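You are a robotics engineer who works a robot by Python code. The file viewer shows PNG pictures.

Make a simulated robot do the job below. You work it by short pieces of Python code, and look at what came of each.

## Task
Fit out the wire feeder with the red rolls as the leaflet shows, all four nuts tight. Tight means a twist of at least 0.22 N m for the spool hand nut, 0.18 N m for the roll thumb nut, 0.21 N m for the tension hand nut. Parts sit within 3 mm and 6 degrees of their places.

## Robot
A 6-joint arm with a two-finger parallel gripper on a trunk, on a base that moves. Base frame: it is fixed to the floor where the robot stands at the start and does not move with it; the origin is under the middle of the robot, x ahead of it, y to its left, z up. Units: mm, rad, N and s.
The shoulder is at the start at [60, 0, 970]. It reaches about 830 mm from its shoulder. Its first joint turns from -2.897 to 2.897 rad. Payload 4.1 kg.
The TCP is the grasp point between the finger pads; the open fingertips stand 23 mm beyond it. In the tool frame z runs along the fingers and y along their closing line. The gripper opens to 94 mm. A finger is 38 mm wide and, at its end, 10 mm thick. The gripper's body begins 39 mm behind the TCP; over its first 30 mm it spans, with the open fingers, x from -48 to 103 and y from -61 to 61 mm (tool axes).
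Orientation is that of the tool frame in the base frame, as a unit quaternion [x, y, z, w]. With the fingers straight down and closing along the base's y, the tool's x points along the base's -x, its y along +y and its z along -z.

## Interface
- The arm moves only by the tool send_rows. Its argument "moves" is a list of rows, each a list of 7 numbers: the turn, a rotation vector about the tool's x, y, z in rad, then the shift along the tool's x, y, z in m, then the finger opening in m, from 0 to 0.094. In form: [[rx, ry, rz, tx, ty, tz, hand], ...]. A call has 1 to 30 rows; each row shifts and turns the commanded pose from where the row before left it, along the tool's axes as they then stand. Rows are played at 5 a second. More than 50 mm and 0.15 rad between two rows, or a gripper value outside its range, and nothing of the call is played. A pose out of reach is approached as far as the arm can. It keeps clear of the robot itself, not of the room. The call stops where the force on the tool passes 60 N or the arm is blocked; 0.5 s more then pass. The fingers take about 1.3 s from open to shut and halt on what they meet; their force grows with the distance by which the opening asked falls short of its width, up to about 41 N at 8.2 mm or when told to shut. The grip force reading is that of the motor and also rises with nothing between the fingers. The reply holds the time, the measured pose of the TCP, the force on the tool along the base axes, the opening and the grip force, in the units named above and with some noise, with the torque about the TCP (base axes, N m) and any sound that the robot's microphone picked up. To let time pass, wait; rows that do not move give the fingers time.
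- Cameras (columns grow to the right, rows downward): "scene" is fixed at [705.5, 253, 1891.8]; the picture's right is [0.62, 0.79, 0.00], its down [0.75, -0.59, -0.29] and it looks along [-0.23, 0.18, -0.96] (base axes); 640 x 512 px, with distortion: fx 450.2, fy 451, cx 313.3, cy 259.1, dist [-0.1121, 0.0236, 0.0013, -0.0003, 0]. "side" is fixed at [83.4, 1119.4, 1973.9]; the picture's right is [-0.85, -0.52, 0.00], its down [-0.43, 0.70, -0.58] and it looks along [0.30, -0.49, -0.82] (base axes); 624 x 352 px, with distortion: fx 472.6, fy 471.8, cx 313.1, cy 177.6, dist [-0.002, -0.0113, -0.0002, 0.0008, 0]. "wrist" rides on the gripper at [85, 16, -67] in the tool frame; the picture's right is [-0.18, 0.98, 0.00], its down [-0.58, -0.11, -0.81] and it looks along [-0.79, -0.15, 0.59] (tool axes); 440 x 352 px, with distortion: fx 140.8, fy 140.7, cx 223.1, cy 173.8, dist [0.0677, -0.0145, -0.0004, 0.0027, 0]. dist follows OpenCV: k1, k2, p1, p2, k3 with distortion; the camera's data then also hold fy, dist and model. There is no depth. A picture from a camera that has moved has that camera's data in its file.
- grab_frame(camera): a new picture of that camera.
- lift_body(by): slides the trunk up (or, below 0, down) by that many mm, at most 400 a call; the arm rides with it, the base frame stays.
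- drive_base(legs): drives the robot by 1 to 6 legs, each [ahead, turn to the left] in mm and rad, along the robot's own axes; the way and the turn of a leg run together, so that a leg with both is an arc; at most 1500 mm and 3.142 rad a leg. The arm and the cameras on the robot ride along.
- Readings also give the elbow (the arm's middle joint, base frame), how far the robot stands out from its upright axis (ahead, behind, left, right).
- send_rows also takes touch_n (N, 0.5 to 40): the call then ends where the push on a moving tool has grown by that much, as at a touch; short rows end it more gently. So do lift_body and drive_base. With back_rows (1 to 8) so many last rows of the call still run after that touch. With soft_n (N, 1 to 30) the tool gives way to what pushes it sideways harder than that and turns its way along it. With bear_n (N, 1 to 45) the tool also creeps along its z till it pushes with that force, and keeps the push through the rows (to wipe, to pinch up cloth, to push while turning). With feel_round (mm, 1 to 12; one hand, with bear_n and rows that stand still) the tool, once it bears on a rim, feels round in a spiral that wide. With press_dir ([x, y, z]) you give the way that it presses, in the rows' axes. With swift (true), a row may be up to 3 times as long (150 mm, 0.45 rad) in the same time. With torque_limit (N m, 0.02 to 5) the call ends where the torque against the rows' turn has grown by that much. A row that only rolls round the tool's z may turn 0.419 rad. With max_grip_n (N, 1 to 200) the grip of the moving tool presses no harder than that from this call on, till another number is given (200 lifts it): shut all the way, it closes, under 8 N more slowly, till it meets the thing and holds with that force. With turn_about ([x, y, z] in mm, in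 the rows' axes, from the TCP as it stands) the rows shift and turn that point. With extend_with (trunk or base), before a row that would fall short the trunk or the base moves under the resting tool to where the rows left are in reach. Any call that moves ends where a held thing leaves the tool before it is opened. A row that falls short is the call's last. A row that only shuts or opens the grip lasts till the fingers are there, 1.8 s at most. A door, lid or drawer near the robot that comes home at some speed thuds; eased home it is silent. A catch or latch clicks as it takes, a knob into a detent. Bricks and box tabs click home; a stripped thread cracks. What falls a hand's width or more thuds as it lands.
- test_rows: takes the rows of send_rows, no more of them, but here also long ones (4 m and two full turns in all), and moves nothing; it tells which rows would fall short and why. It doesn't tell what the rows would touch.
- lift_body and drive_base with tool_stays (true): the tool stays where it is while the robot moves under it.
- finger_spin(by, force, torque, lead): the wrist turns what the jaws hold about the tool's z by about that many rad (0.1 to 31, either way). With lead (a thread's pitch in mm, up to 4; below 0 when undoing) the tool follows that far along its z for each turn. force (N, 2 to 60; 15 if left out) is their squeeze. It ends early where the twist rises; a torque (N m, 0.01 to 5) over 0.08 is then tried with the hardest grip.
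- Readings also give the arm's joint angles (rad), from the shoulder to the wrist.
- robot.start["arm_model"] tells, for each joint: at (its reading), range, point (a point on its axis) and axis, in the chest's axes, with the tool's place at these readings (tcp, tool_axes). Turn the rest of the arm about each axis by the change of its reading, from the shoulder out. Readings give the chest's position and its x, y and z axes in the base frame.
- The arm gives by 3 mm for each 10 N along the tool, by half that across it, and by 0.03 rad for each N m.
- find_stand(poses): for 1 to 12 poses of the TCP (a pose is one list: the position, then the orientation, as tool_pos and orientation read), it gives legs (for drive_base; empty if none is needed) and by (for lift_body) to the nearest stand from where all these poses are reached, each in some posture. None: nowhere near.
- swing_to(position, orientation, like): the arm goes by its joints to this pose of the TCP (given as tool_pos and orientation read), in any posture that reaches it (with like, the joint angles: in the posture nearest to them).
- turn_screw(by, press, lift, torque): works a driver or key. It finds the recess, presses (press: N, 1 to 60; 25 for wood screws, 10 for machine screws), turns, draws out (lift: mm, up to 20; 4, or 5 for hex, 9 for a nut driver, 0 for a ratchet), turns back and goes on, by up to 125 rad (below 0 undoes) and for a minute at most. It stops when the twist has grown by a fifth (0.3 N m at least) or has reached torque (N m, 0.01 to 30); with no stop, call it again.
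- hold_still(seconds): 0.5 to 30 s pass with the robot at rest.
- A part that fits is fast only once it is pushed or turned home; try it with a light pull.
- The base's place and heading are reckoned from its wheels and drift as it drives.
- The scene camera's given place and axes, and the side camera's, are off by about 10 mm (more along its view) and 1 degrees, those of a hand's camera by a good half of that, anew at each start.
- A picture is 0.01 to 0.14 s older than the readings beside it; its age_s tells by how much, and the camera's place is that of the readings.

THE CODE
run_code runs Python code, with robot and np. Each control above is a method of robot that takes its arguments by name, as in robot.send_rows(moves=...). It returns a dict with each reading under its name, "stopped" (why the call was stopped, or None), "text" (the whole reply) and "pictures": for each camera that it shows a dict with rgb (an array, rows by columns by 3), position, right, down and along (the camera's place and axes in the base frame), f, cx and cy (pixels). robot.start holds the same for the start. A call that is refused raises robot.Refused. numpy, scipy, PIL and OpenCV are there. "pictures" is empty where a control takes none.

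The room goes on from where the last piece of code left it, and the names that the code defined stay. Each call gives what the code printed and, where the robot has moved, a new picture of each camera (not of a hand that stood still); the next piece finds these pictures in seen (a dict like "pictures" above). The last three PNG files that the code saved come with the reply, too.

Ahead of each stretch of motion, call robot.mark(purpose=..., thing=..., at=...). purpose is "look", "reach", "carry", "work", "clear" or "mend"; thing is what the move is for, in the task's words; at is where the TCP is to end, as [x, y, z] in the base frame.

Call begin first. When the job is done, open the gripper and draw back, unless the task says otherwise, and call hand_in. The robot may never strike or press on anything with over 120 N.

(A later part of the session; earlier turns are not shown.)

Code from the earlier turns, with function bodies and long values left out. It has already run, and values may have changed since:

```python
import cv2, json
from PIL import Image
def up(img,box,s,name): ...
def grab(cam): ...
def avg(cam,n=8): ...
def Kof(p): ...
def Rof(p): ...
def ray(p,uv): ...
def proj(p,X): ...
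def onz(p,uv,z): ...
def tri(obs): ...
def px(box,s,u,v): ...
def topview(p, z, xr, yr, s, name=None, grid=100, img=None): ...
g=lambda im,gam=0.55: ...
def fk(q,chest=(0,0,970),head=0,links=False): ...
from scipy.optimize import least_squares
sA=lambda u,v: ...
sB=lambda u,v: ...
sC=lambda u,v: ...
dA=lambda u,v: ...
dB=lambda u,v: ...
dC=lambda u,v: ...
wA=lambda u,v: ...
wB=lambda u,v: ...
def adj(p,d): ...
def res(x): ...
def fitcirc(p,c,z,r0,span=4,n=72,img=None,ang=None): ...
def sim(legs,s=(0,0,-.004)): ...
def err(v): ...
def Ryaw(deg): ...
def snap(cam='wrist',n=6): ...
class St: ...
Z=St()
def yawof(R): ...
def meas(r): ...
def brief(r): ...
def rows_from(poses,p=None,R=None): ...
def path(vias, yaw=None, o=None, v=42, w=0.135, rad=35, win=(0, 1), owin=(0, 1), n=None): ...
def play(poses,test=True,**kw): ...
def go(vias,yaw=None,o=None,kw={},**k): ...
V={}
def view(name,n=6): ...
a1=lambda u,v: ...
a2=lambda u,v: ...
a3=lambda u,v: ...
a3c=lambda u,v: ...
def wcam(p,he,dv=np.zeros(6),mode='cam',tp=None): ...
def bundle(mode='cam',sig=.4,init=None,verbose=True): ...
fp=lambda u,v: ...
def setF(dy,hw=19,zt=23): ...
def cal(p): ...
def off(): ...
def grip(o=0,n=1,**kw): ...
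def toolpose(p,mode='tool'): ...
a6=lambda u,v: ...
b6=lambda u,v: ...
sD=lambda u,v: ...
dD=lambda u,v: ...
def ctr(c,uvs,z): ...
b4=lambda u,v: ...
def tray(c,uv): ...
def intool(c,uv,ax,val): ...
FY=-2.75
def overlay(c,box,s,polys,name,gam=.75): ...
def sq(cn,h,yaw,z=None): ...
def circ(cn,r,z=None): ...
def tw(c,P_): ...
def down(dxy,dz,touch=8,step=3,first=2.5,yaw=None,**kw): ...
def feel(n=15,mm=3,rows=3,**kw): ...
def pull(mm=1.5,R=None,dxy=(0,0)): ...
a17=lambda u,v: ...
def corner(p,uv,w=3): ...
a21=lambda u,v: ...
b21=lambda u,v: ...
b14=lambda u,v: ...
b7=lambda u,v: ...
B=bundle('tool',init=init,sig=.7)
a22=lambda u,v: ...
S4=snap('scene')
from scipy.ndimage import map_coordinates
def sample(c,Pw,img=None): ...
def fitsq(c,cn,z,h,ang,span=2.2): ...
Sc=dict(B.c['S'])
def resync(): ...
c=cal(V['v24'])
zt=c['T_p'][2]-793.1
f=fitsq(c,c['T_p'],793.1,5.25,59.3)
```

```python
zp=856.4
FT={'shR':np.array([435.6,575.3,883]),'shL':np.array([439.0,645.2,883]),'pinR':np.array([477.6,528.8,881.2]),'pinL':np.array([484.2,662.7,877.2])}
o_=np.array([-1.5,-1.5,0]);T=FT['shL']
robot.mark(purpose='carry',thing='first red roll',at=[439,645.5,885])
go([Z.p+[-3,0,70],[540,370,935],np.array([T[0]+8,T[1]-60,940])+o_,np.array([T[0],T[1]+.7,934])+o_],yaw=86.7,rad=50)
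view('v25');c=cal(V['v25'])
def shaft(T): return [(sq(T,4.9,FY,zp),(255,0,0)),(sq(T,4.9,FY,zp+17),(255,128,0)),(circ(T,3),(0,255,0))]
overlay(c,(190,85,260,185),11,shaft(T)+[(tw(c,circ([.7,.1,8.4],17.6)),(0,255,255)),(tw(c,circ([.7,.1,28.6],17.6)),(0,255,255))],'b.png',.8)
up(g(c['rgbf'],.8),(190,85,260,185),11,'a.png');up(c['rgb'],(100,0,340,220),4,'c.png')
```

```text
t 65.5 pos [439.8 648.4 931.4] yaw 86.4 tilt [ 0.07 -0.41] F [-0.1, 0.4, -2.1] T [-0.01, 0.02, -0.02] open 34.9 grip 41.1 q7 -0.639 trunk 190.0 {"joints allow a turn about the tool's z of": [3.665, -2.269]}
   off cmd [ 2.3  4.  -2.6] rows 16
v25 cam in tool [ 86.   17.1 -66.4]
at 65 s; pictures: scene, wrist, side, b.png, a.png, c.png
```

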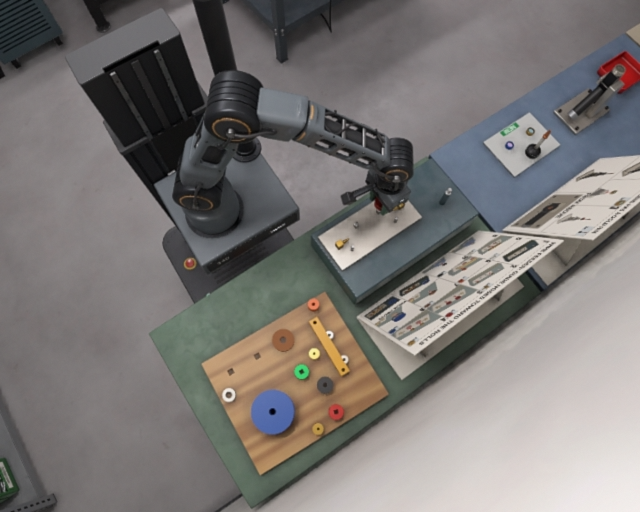

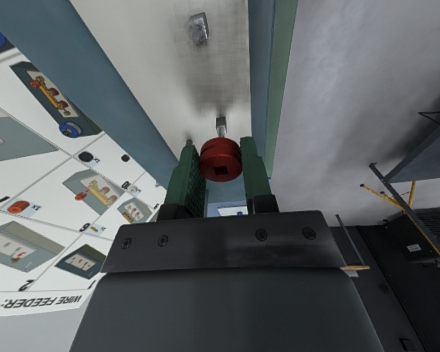

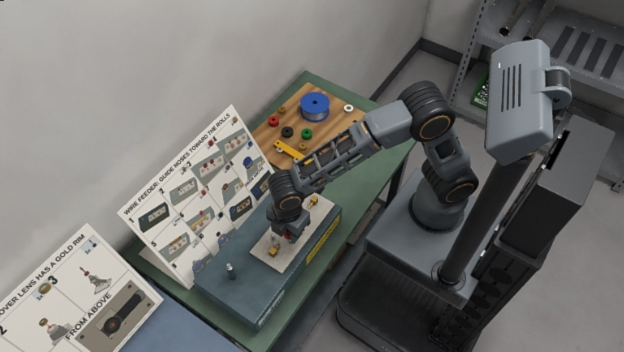

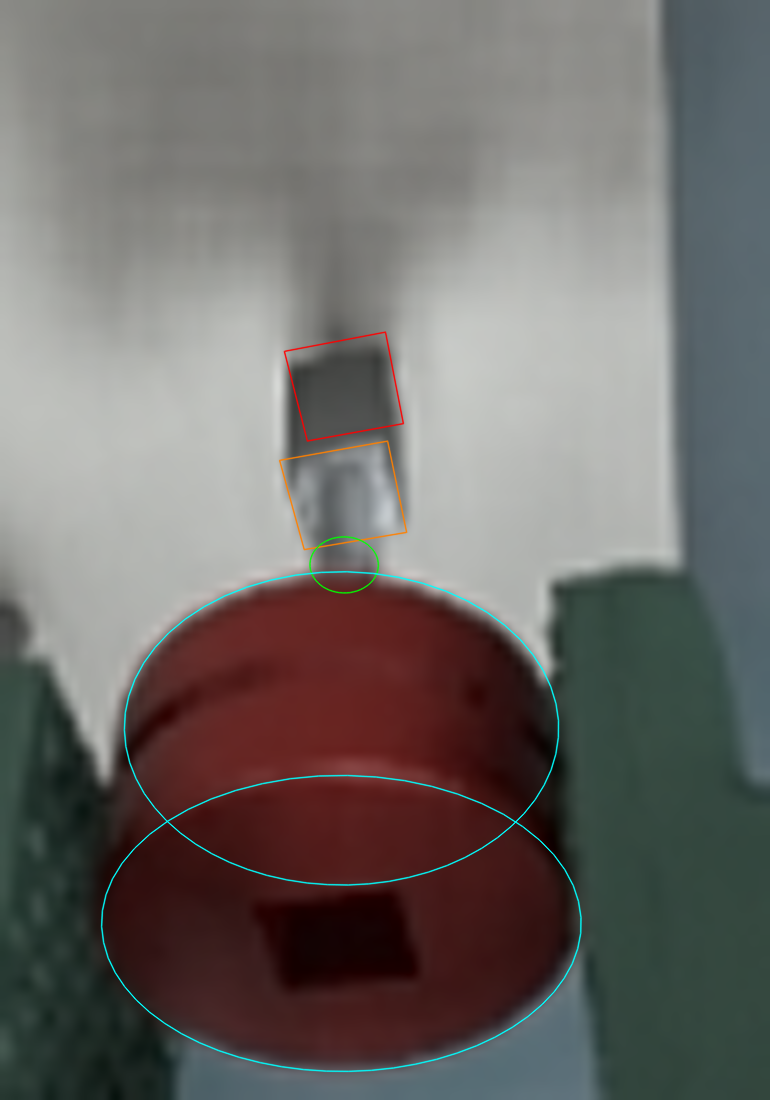

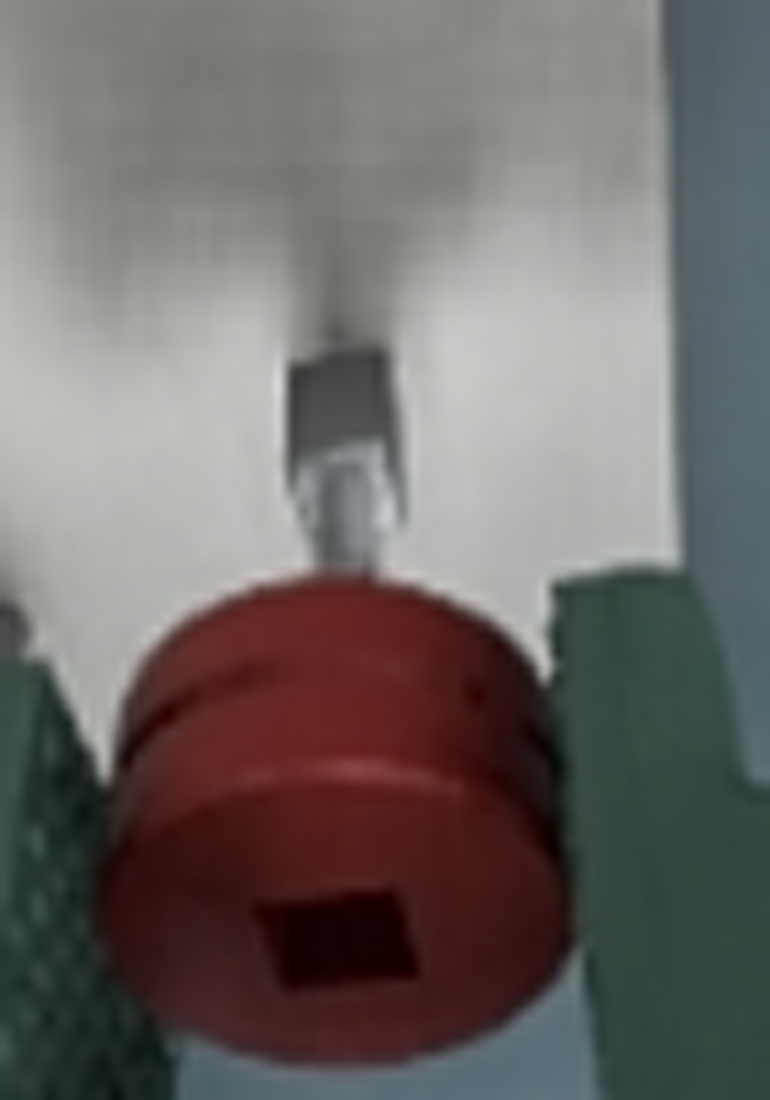

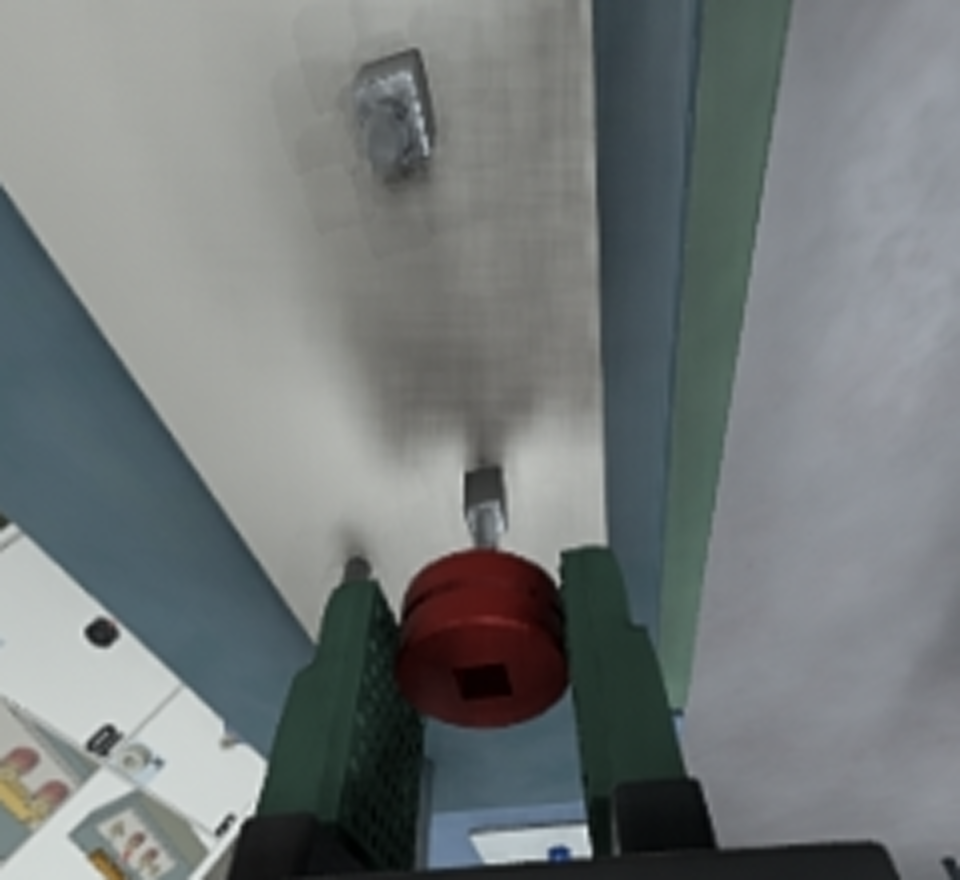

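```python
a25=lambda u,v:px((190,85),11,u,v)
print('base L',onz(c,[a25(288,366),a25(388,346)],zp).round(1).tolist())
for h in(14,15,16,17):print(h,onz(c,[a25(290,465),a25(390,440),a25(406,528)],zp+h).round(1).tolist())
im1=cv2.resize(g(c['rgbf'],.8)[5:52,178:222],None,fx=16,fy=16,interpolation=cv2.INTER_CUBIC)
T=FT['shR'];im2=overlay(c,(178,5,222,52),16,[(sq(T,4.8,FY,zp),(255,0,0)),(sq(T,4.8,FY,zp+15),(255,128,0)),(circ(T,2.7),(0,255,0))],None,.8)
Image.fromarray(np.hstack([im1,im2])).save('a.png')
zt=8.4;zz=c['T_p'][2]-zt;f=fitsq(c,c['T_p'],zz,5.25,87);print(f,c['T_R'].T@(np.r_[f[0],zz]-c['T_p']),yawof(c['T_R']),tw(c,[.7,.1,28.6]))
```

```text
base L [[443.7, 641.7, 856.4], [433.9, 642.0, 856.4]]
14 [[443.5, 642.8, 870.4], [434.0, 642.5, 870.4], [434.7, 652.1, 870.4]]
15 [[443.3, 642.1, 871.4], [433.9, 641.9, 871.4], [434.6, 651.4, 871.4]]
16 [[443.1, 641.5, 872.4], [433.8, 641.2, 872.4], [434.4, 650.6, 872.4]]
17 [[442.9, 640.8, 873.4], [433.6, 640.5, 873.4], [434.3, 649.9, 873.4]]
(array([439.9 , 647.62]), np.float64(87.4), np.float64(10.67), np.float64(0.1)) [ 0.71457866 -0.12713327  8.40545147] 86.38159737775378 [439.71800793 647.50751029 902.80530225]
at 65 s; pictures: a.png
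```

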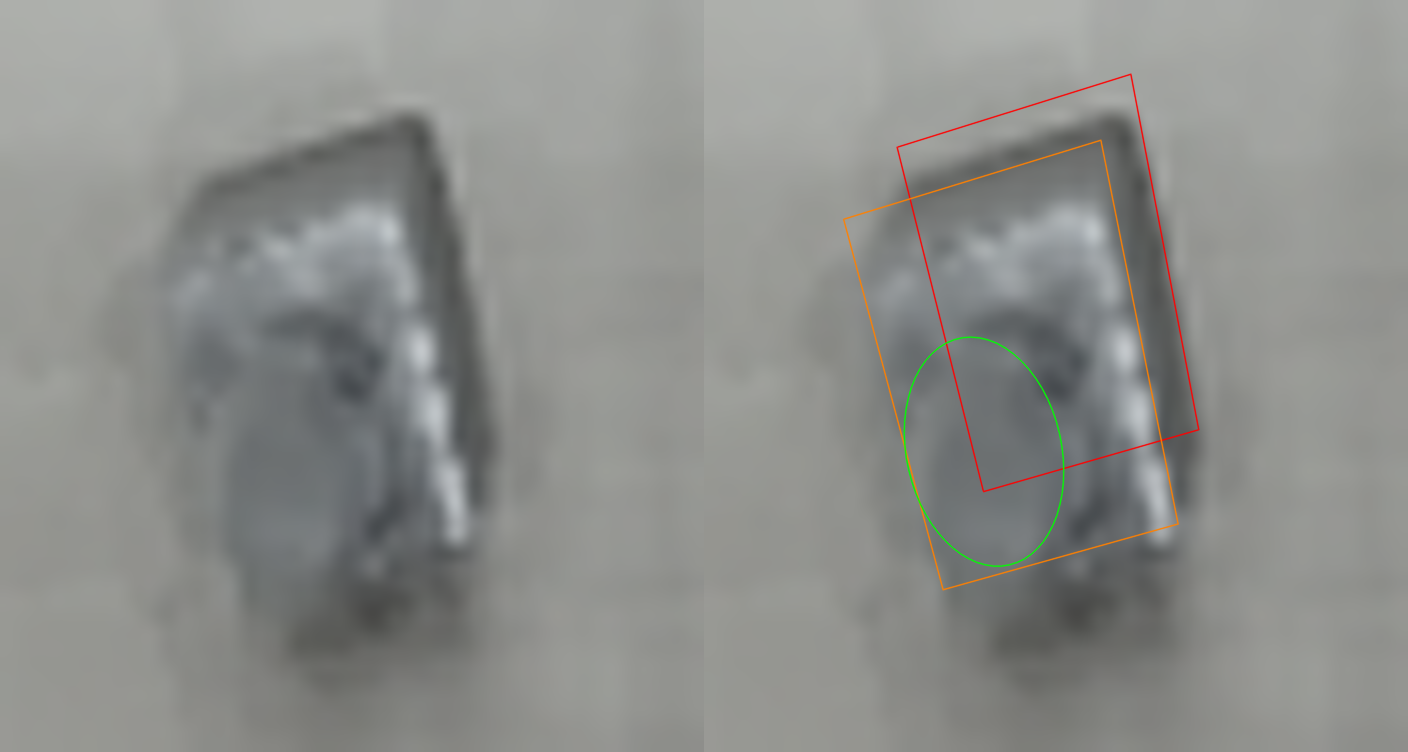

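```python
robot.mark(purpose='work',thing='first red roll',at=[439,646,885])
p0=Z.p.copy()
r=down((-.8,-1.0),55,touch=10,step=4,first=5)
view('v26');c=cal(V['v26']);up(g(c['rgbf'],.8),(170,110,280,210),8,'a.png')
```

```text
t 68.9 pos [438.4 647.1 884.3] yaw 86.4 tilt [ 0.15 -0.33] F [0.6, -0.8, 1.3] T [0.03, 0.03, -0.01] open 34.9 grip 41.0 q7 -0.639 trunk 190.0 {'stopped': "stopped in row 14: the force on the tool changed by as much as was asked; the commanded pose now lies on the row's line, as far along as the tool got", "joints allow a turn about the tool's z of": [3.665, -2.269], 'stopped in row 14': "the force on the tool changed by as much as was asked; the commanded pose now lies on the row's line, as far along as the tool got"}
   off cmd [0. 0. 0.] rows 14
v26 cam in tool [ 85.9  15.3 -66.3]
at 69 s; pictures: scene, wrist, side, a.png
```

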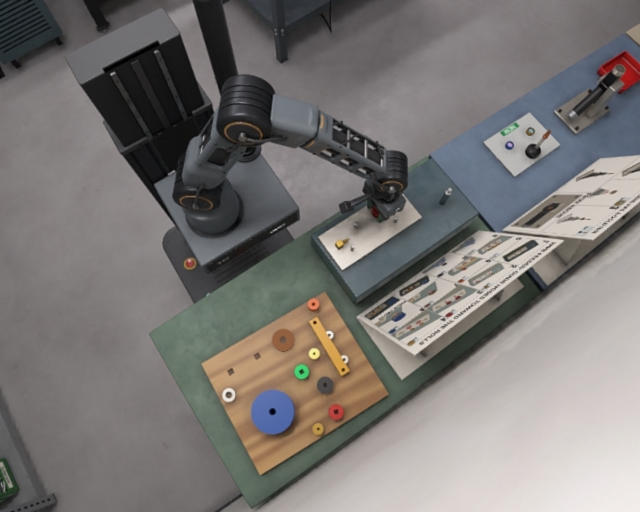

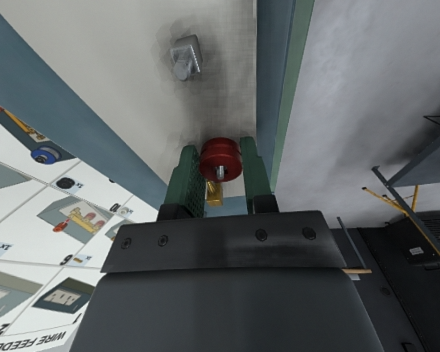

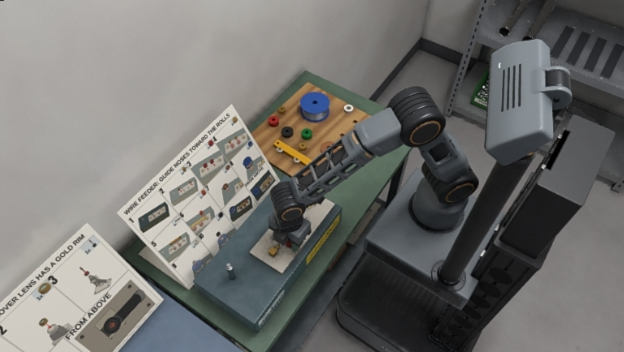

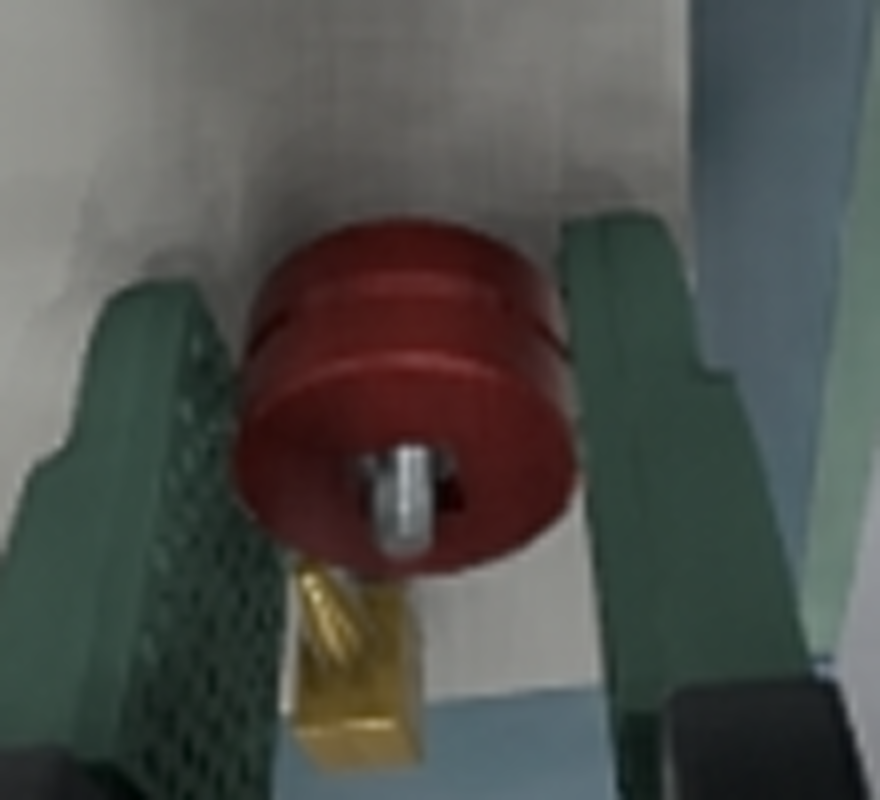

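```python
robot.mark(purpose='clear',thing='first red roll',at=[439,646,930])
grip(44)
robot.mark(purpose='reach',thing='second red roll',at=[757.3,265.4,802])
go([[Z.p[0],Z.p[1],935],[520,390,935],[720,275,895],[757.3,265.4,865],[757.3,265.4,826]],yaw=-20,o=44,rad=45,win=(.08,.9))
view('v27');c=cal(V['v27'])
f=fitsq(c,(757.3,265.4),793.1,5.25,-20,span=3.5);print(f,c['T_p'])
up(g(c['rgbf'],.9),(90,20,350,220),4,'a.png')
```

```text
t 69.7 pos [436.5 647.1 883.4] yaw 87.0 tilt [ 0.15 -0.33] F [0.5, -0.3, 0.5] T [0.0, 0.02, -0.01] open 43.5 grip 0.1 q7 -0.644 trunk 190.0 {'mean force': [1.3, 0.26, 0.19], "joints allow a turn about the tool's z of": [3.665, -2.269]}
   off cmd [-1.9  0.  -0.9] rows 1
t 73.9 pos [759.7 267.4 827.4] yaw -19.7 tilt [-0.13 -0.09] F [0.4, 0.2, 0.8] T [-0.02, 0.03, -0.05] open 43.5 grip 0.0 q7 0.26 trunk 190.0 {"joints allow a turn about the tool's z of": [2.618, -3.142]}
   off cmd [2.4 2.  1.4] rows 19
v27 cam in tool [ 86.2  13.1 -66.8]
(array([759.25, 266.32]), np.float64(-20.5), np.float64(10.52), np.float64(0.09)) [759.7 267.4 827.4]
at 74 s; pictures: scene, wrist, side, a.png
```

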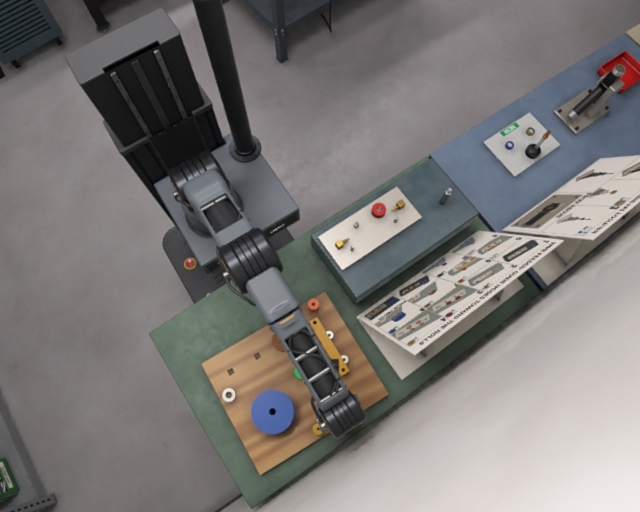

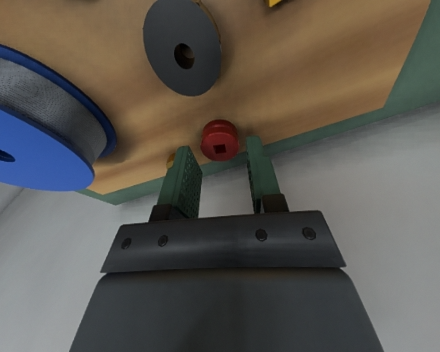

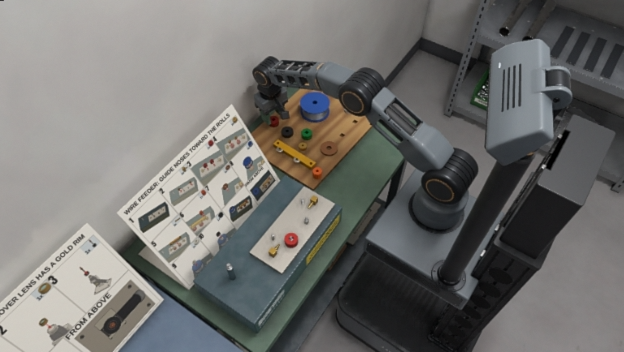

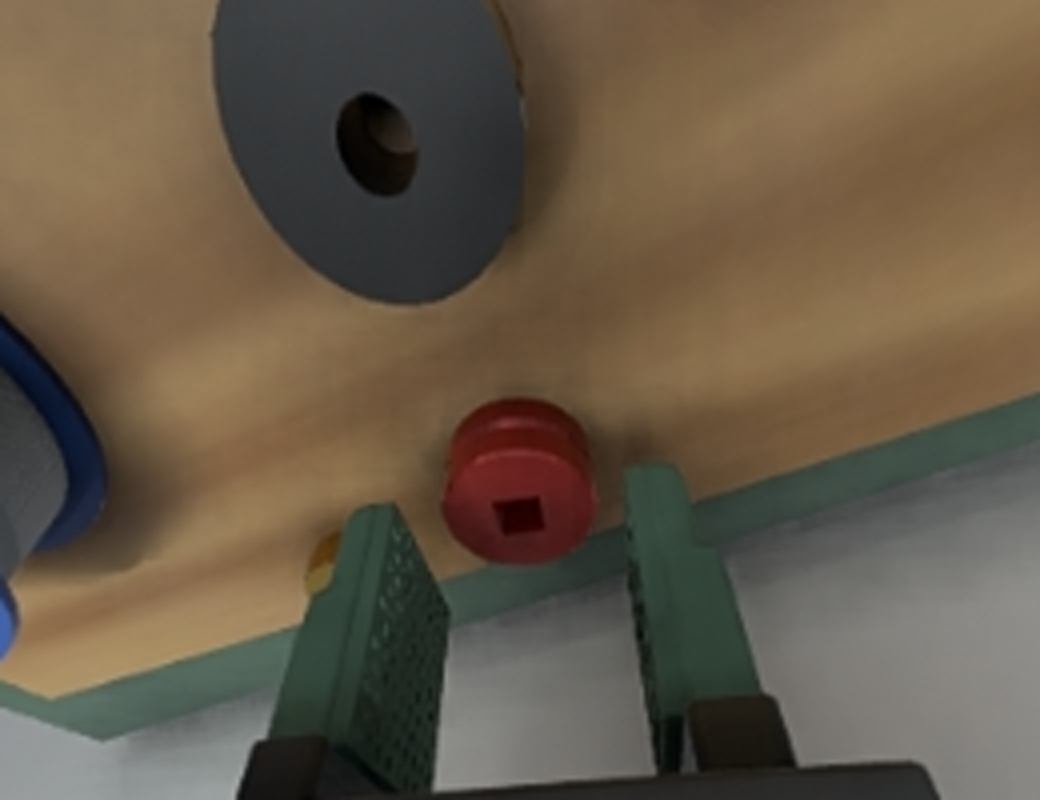

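```python
go([Z.p+[-.45,-1.1,-8],Z.p+[-.45,-1.1,-25.6]],yaw=-20.6,v=14,rad=4,kw=dict(touch_n=10))
grip(0)
view('v28');c=cal(V['v28']);zt=c['T_p'][2]-793.1;print('top in tool',zt)
f=fitsq(c,c['T_p'],793.1,5.25,-20.4);h2=c['T_R'].T@(np.r_[f[0],793.1]-c['T_p']);da=f[1]-yawof(c['T_R']);print(f,h2,da)
assert Z.r['opening']>30
T=FT['shR'];o_=np.array([-1.5,-2,1])
robot.mark(purpose='carry',thing='second red roll',at=[435.6,575.3,885])
go([Z.p+[-3,0,70],[560,350,930],np.array([T[0]+12,T[1]-55,938])+o_,np.array([T[0],T[1]+h2[0],930])+o_],yaw=87.25-da*.6,rad=50,win=(.08,.95))
view('v29');c=cal(V['v29'])
def shaft(T): return [(sq(T,4.8,FY,zp),(255,0,0)),(sq(T,4.8,FY,zp+15.5),(255,128,0)),(circ(T,3),(0,255,0))]
overlay(c,(190,85,260,185),11,shaft(T),'b.png',.8);up(g(c['rgbf'],.8),(190,85,260,185),11,'a.png')
zz=c['T_p'][2]-h2[2];f=fitsq(c,c['T_p'],zz,5.25,87);print(f,c['T_R'].T@(np.r_[f[0],zz]-c['T_p']),yawof(c['T_R']))
```

```text
t 75.3 pos [759.1 267.  801.5] yaw -20.1 tilt [-0.02 -0.11] F [-0.3, -0.3, 0.3] T [-0.02, -0.02, 0.0] open 43.5 grip 0.1 q7 0.267 trunk 190.0 {"joints allow a turn about the tool's z of": [2.618, -3.142]}
   off cmd [2.3 2.7 1.1] rows 3
t 76.4 pos [759.1 267.  801.6] yaw -20.1 tilt [-0.02 -0.11] F [-0.4, -0.7, 0.2] T [0.02, -0.01, 0.02] open 34.8 grip 41.1 q7 0.267 trunk 190.0 {'mean force': [-0.02, -0.15, 0.33], "joints allow a turn about the tool's z of": [2.618, -3.142]}
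   off cmd [2.3 2.7 1.2] rows 1
v28 cam in tool [ 86.   14.6 -67.5]
top in tool 8.5
(array([759.74, 266.65]), np.float64(-19.1), np.float64(10.64), np.float64(0.09)) [-0.72122161 -0.09210834  8.50020326] 1.0273388279523274
t 80.7 pos [434.4 570.9 933.2] yaw 87.1 tilt [ 0.16 -0.  ] F [0.1, -0.3, -2.3] T [0.0, 0.0, -0.03] open 34.8 grip 41.2 q7 -0.78 trunk 190.0 {"joints allow a turn about the tool's z of": [3.665, -2.094]}
   off cmd [ 0.3 -1.7  2.2] rows 19
v29 cam in tool [ 85.2  15.5 -66.8]
(array([434.54, 571.56]), np.float64(87.9), np.float64(10.56), np.float64(0.08)) [-0.66508911 -0.0908071   8.50047446] 87.07138711063293
at 81 s; pictures: scene, wrist, side, b.png, a.png
```

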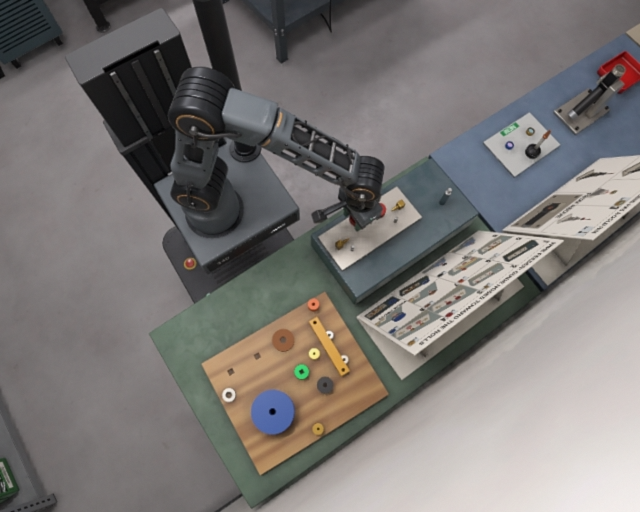

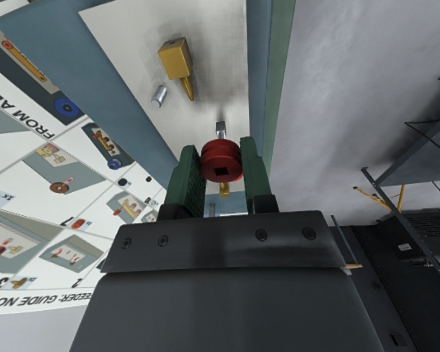

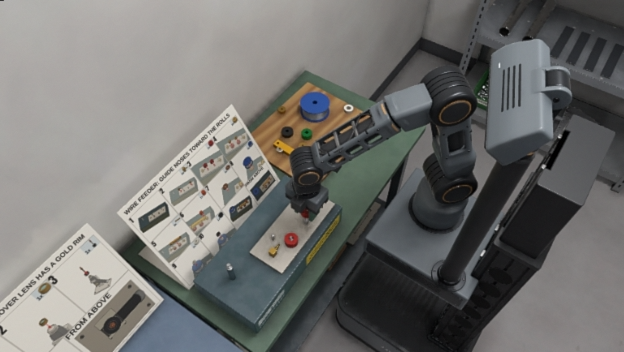

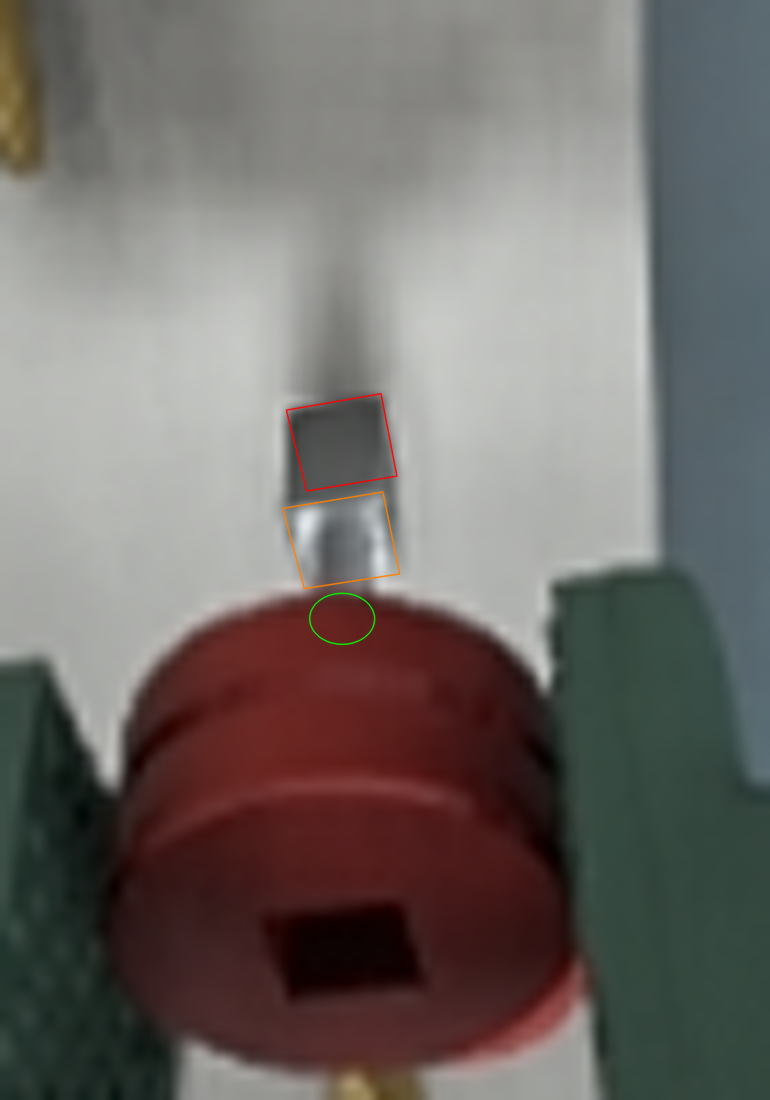

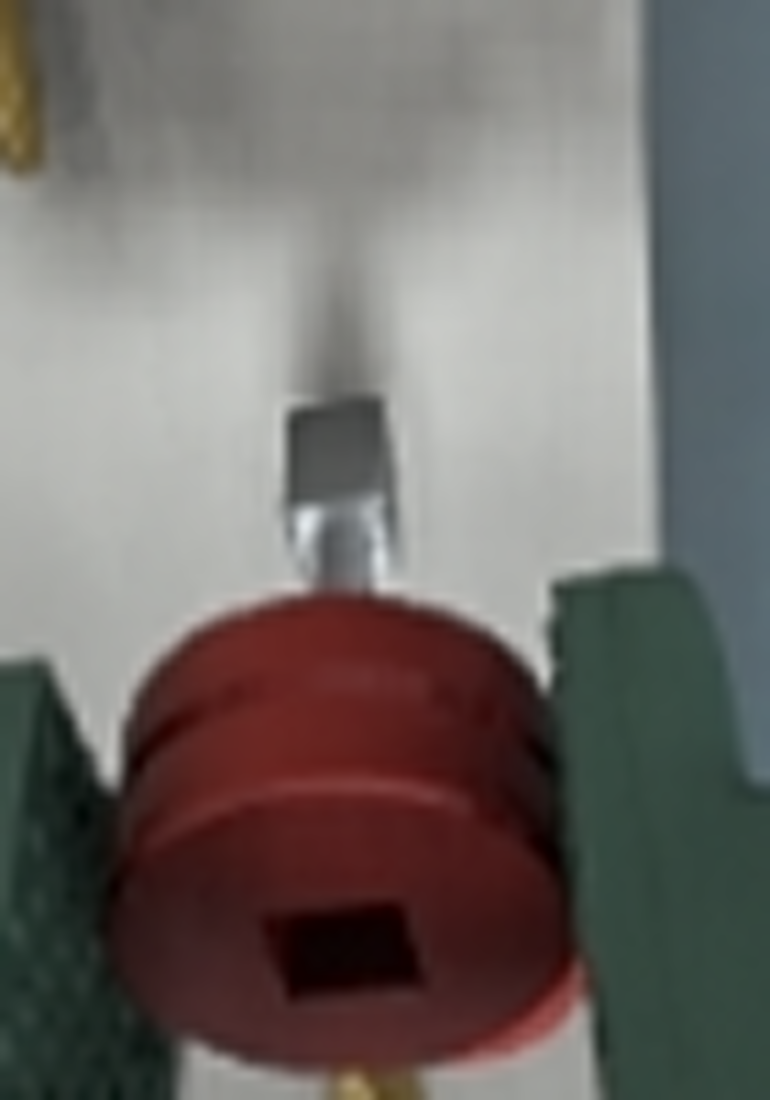

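```python
robot.mark(purpose='work',thing='second red roll',at=[435.6,575,885])
r=down((1.2,3.7),57,touch=10,step=4,first=5,yaw=yawof(Z.R)-.4)
view('v30');c=cal(V['v30']);up(g(c['rgbf'],.8),(170,110,280,210),8,'a.png')
```

```text
t 84.1 pos [435.6 576.4 883.5] yaw 86.6 tilt [ 0.16 -0.17] F [0.9, -0.1, 1.2] T [-0.02, 0.02, 0.0] open 34.8 grip 41.1 q7 -0.764 trunk 190.0 {'stopped': "stopped in row 14: the force on the tool changed by as much as was asked; the commanded pose now lies on the row's line, as far along as the tool got", "joints allow a turn about the tool's z of": [3.665, -2.094], 'stopped in row 14': "the force on the tool changed by as much as was asked; the commanded pose now lies on the row's line, as far along as the tool got"}
   off cmd [0. 0. 0.] rows 14
v30 cam in tool [ 86.6  15.5 -68.3]
at 84 s; pictures: scene, wrist, side, a.png
```

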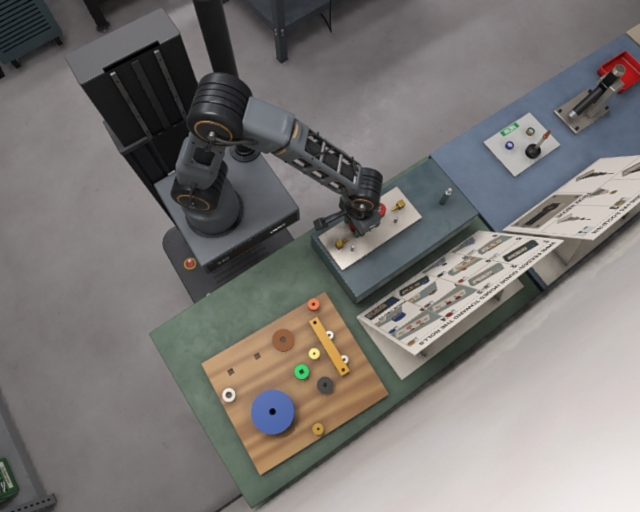

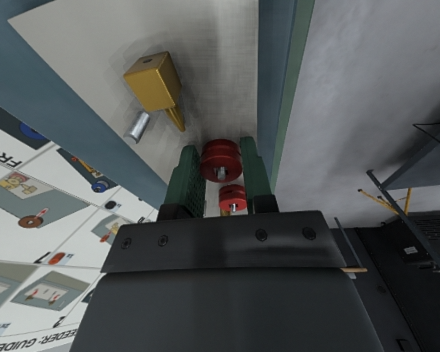

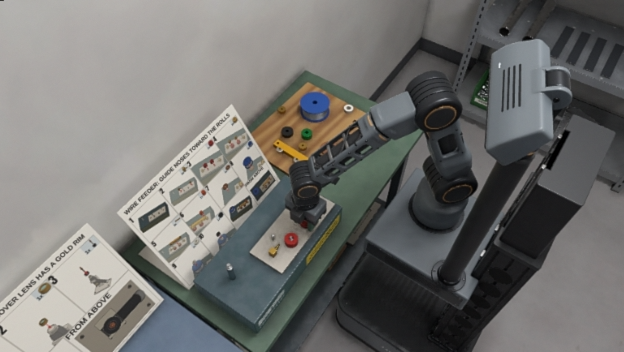

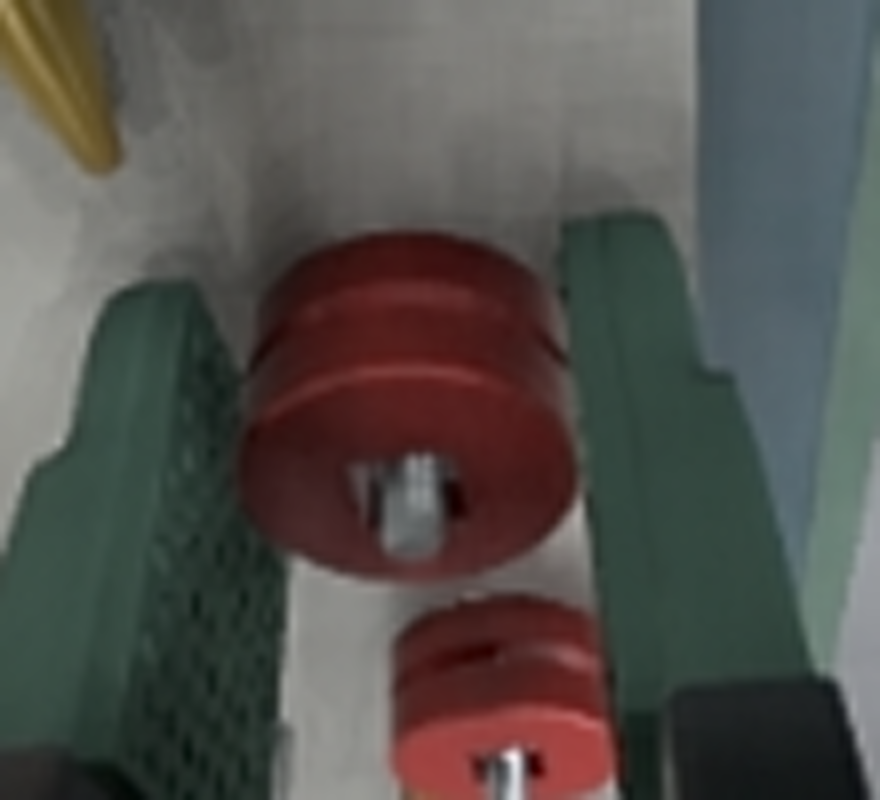

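```python
robot.mark(purpose='clear',thing='second red roll',at=[435.6,575,930])
grip(44)
G=B.P['nutA'];print(G,B.P['nutB'])
robot.mark(purpose='reach',thing='first roll thumb nut',at=[float(G[0]),float(G[1]),801])
go([[Z.p[0],Z.p[1],935],[515,420,925],[G[0]-10,G[1]+5,870],[G[0],G[1],850],[G[0],G[1],823]],yaw=84,o=38,rad=40,owin=(.3,1))
view('v31');c=cal(V['v31'])
f=fitcirc(c,G,G[2],13.2,3.5);print(f,fitcirc(c,f[0],G[2],2.8,1.5),c['T_p'])
up(g(c['rgbf'],.9),(120,40,330,220),5,'a.png')
```

```text
t 84.8 pos [434.5 575.3 884.2] yaw 86.6 tilt [-0.   -0.16] F [0.4, 0.3, 0.7] T [0.01, -0.06, -0.03] open 43.6 grip 0.0 q7 -0.761 trunk 190.0 {'mean force': [0.58, -0.13, 0.12], "joints allow a turn about the tool's z of": [3.665, -2.094]}
   off cmd [-1.1 -1.1  0.7] rows 1
[617.01997878 306.44469501 788.8343705 ] [763.02788551 207.67562897 788.71222908]
t 88.0 pos [617.4 306.1 821.2] yaw 84.0 tilt [-0.16  0.01] F [0.5, -0.1, 0.0] T [-0.02, 0.01, 0.01] open 37.7 grip 0.1 q7 -1.496 trunk 190.0 {"joints allow a turn about the tool's z of": [4.363, -1.396]}
   off cmd [ 0.4 -0.3 -1.8] rows 13
v31 cam in tool [ 86.1  17.5 -67.4]
(array([617.80440741, 307.57729427]), np.float64(13.071091653169571), np.float64(0.09640914897520769)) (array([617.7252173 , 307.48922252]), np.float64(3.163657830334025), np.float64(0.09447413371263824)) [617.4 306.1 821.2]
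at 88 s; pictures: scene, wrist, side, a.png
```

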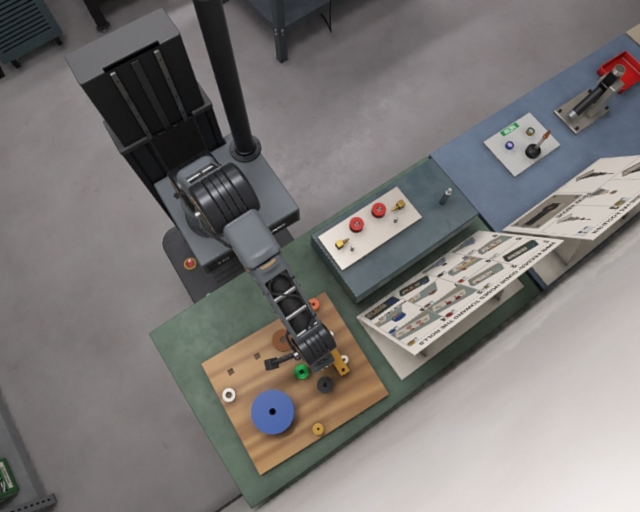

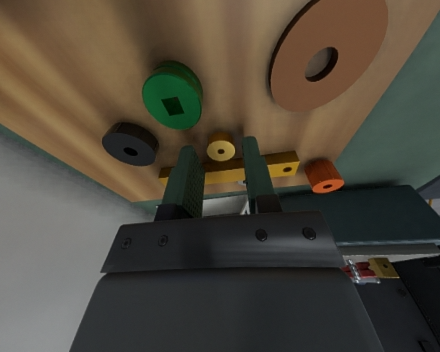

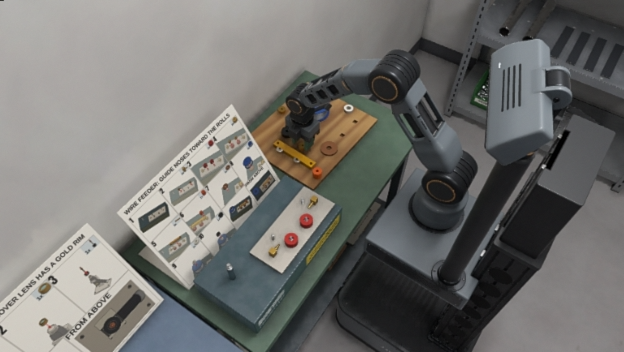

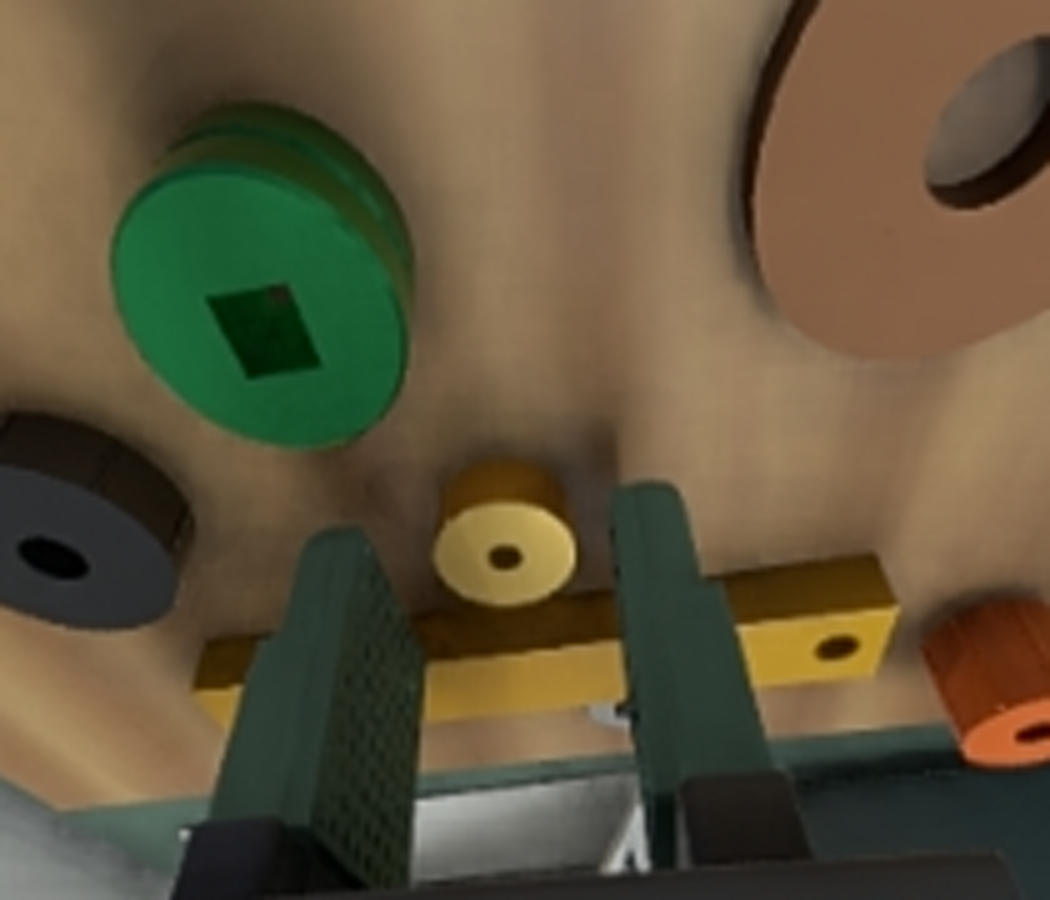

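```python
def cyl(cn,r,z0,z1,col=(0,255,255)): return [(circ(cn,r,z0),col),(circ(cn,r,z1),col)]
overlay(c,(195,120,250,170),16,cyl(f[0],13.1,788.8,773)+[(circ(f[0],13.1,778),(255,0,0))],'a.png',.8)
D=B.P['disc'];fd=fitcirc(c,D,D[2],28.3,3);print(fd,D)
overlay(c,(255,0,400,125),8,cyl(fd[0],fd[1],D[2],773)+[(circ(fd[0],fd[1],778),(255,0,0)),(circ(fd[0],8.1,778),(255,0,0)),(circ(fd[0],8.1,D[2]),(0,255,255))],'b.png',.8);
up(g(V['v6']['rgbf'],.8),(250,185,335,220),14,'c.png')
```

```text
(array([544.32733407, 265.90178254]), np.float64(27.800280282919644), np.float64(0.12041384548269107)) [543.23427422 265.49526808 781.7140898 ]
at 88 s; pictures: a.png, b.png, c.png
```

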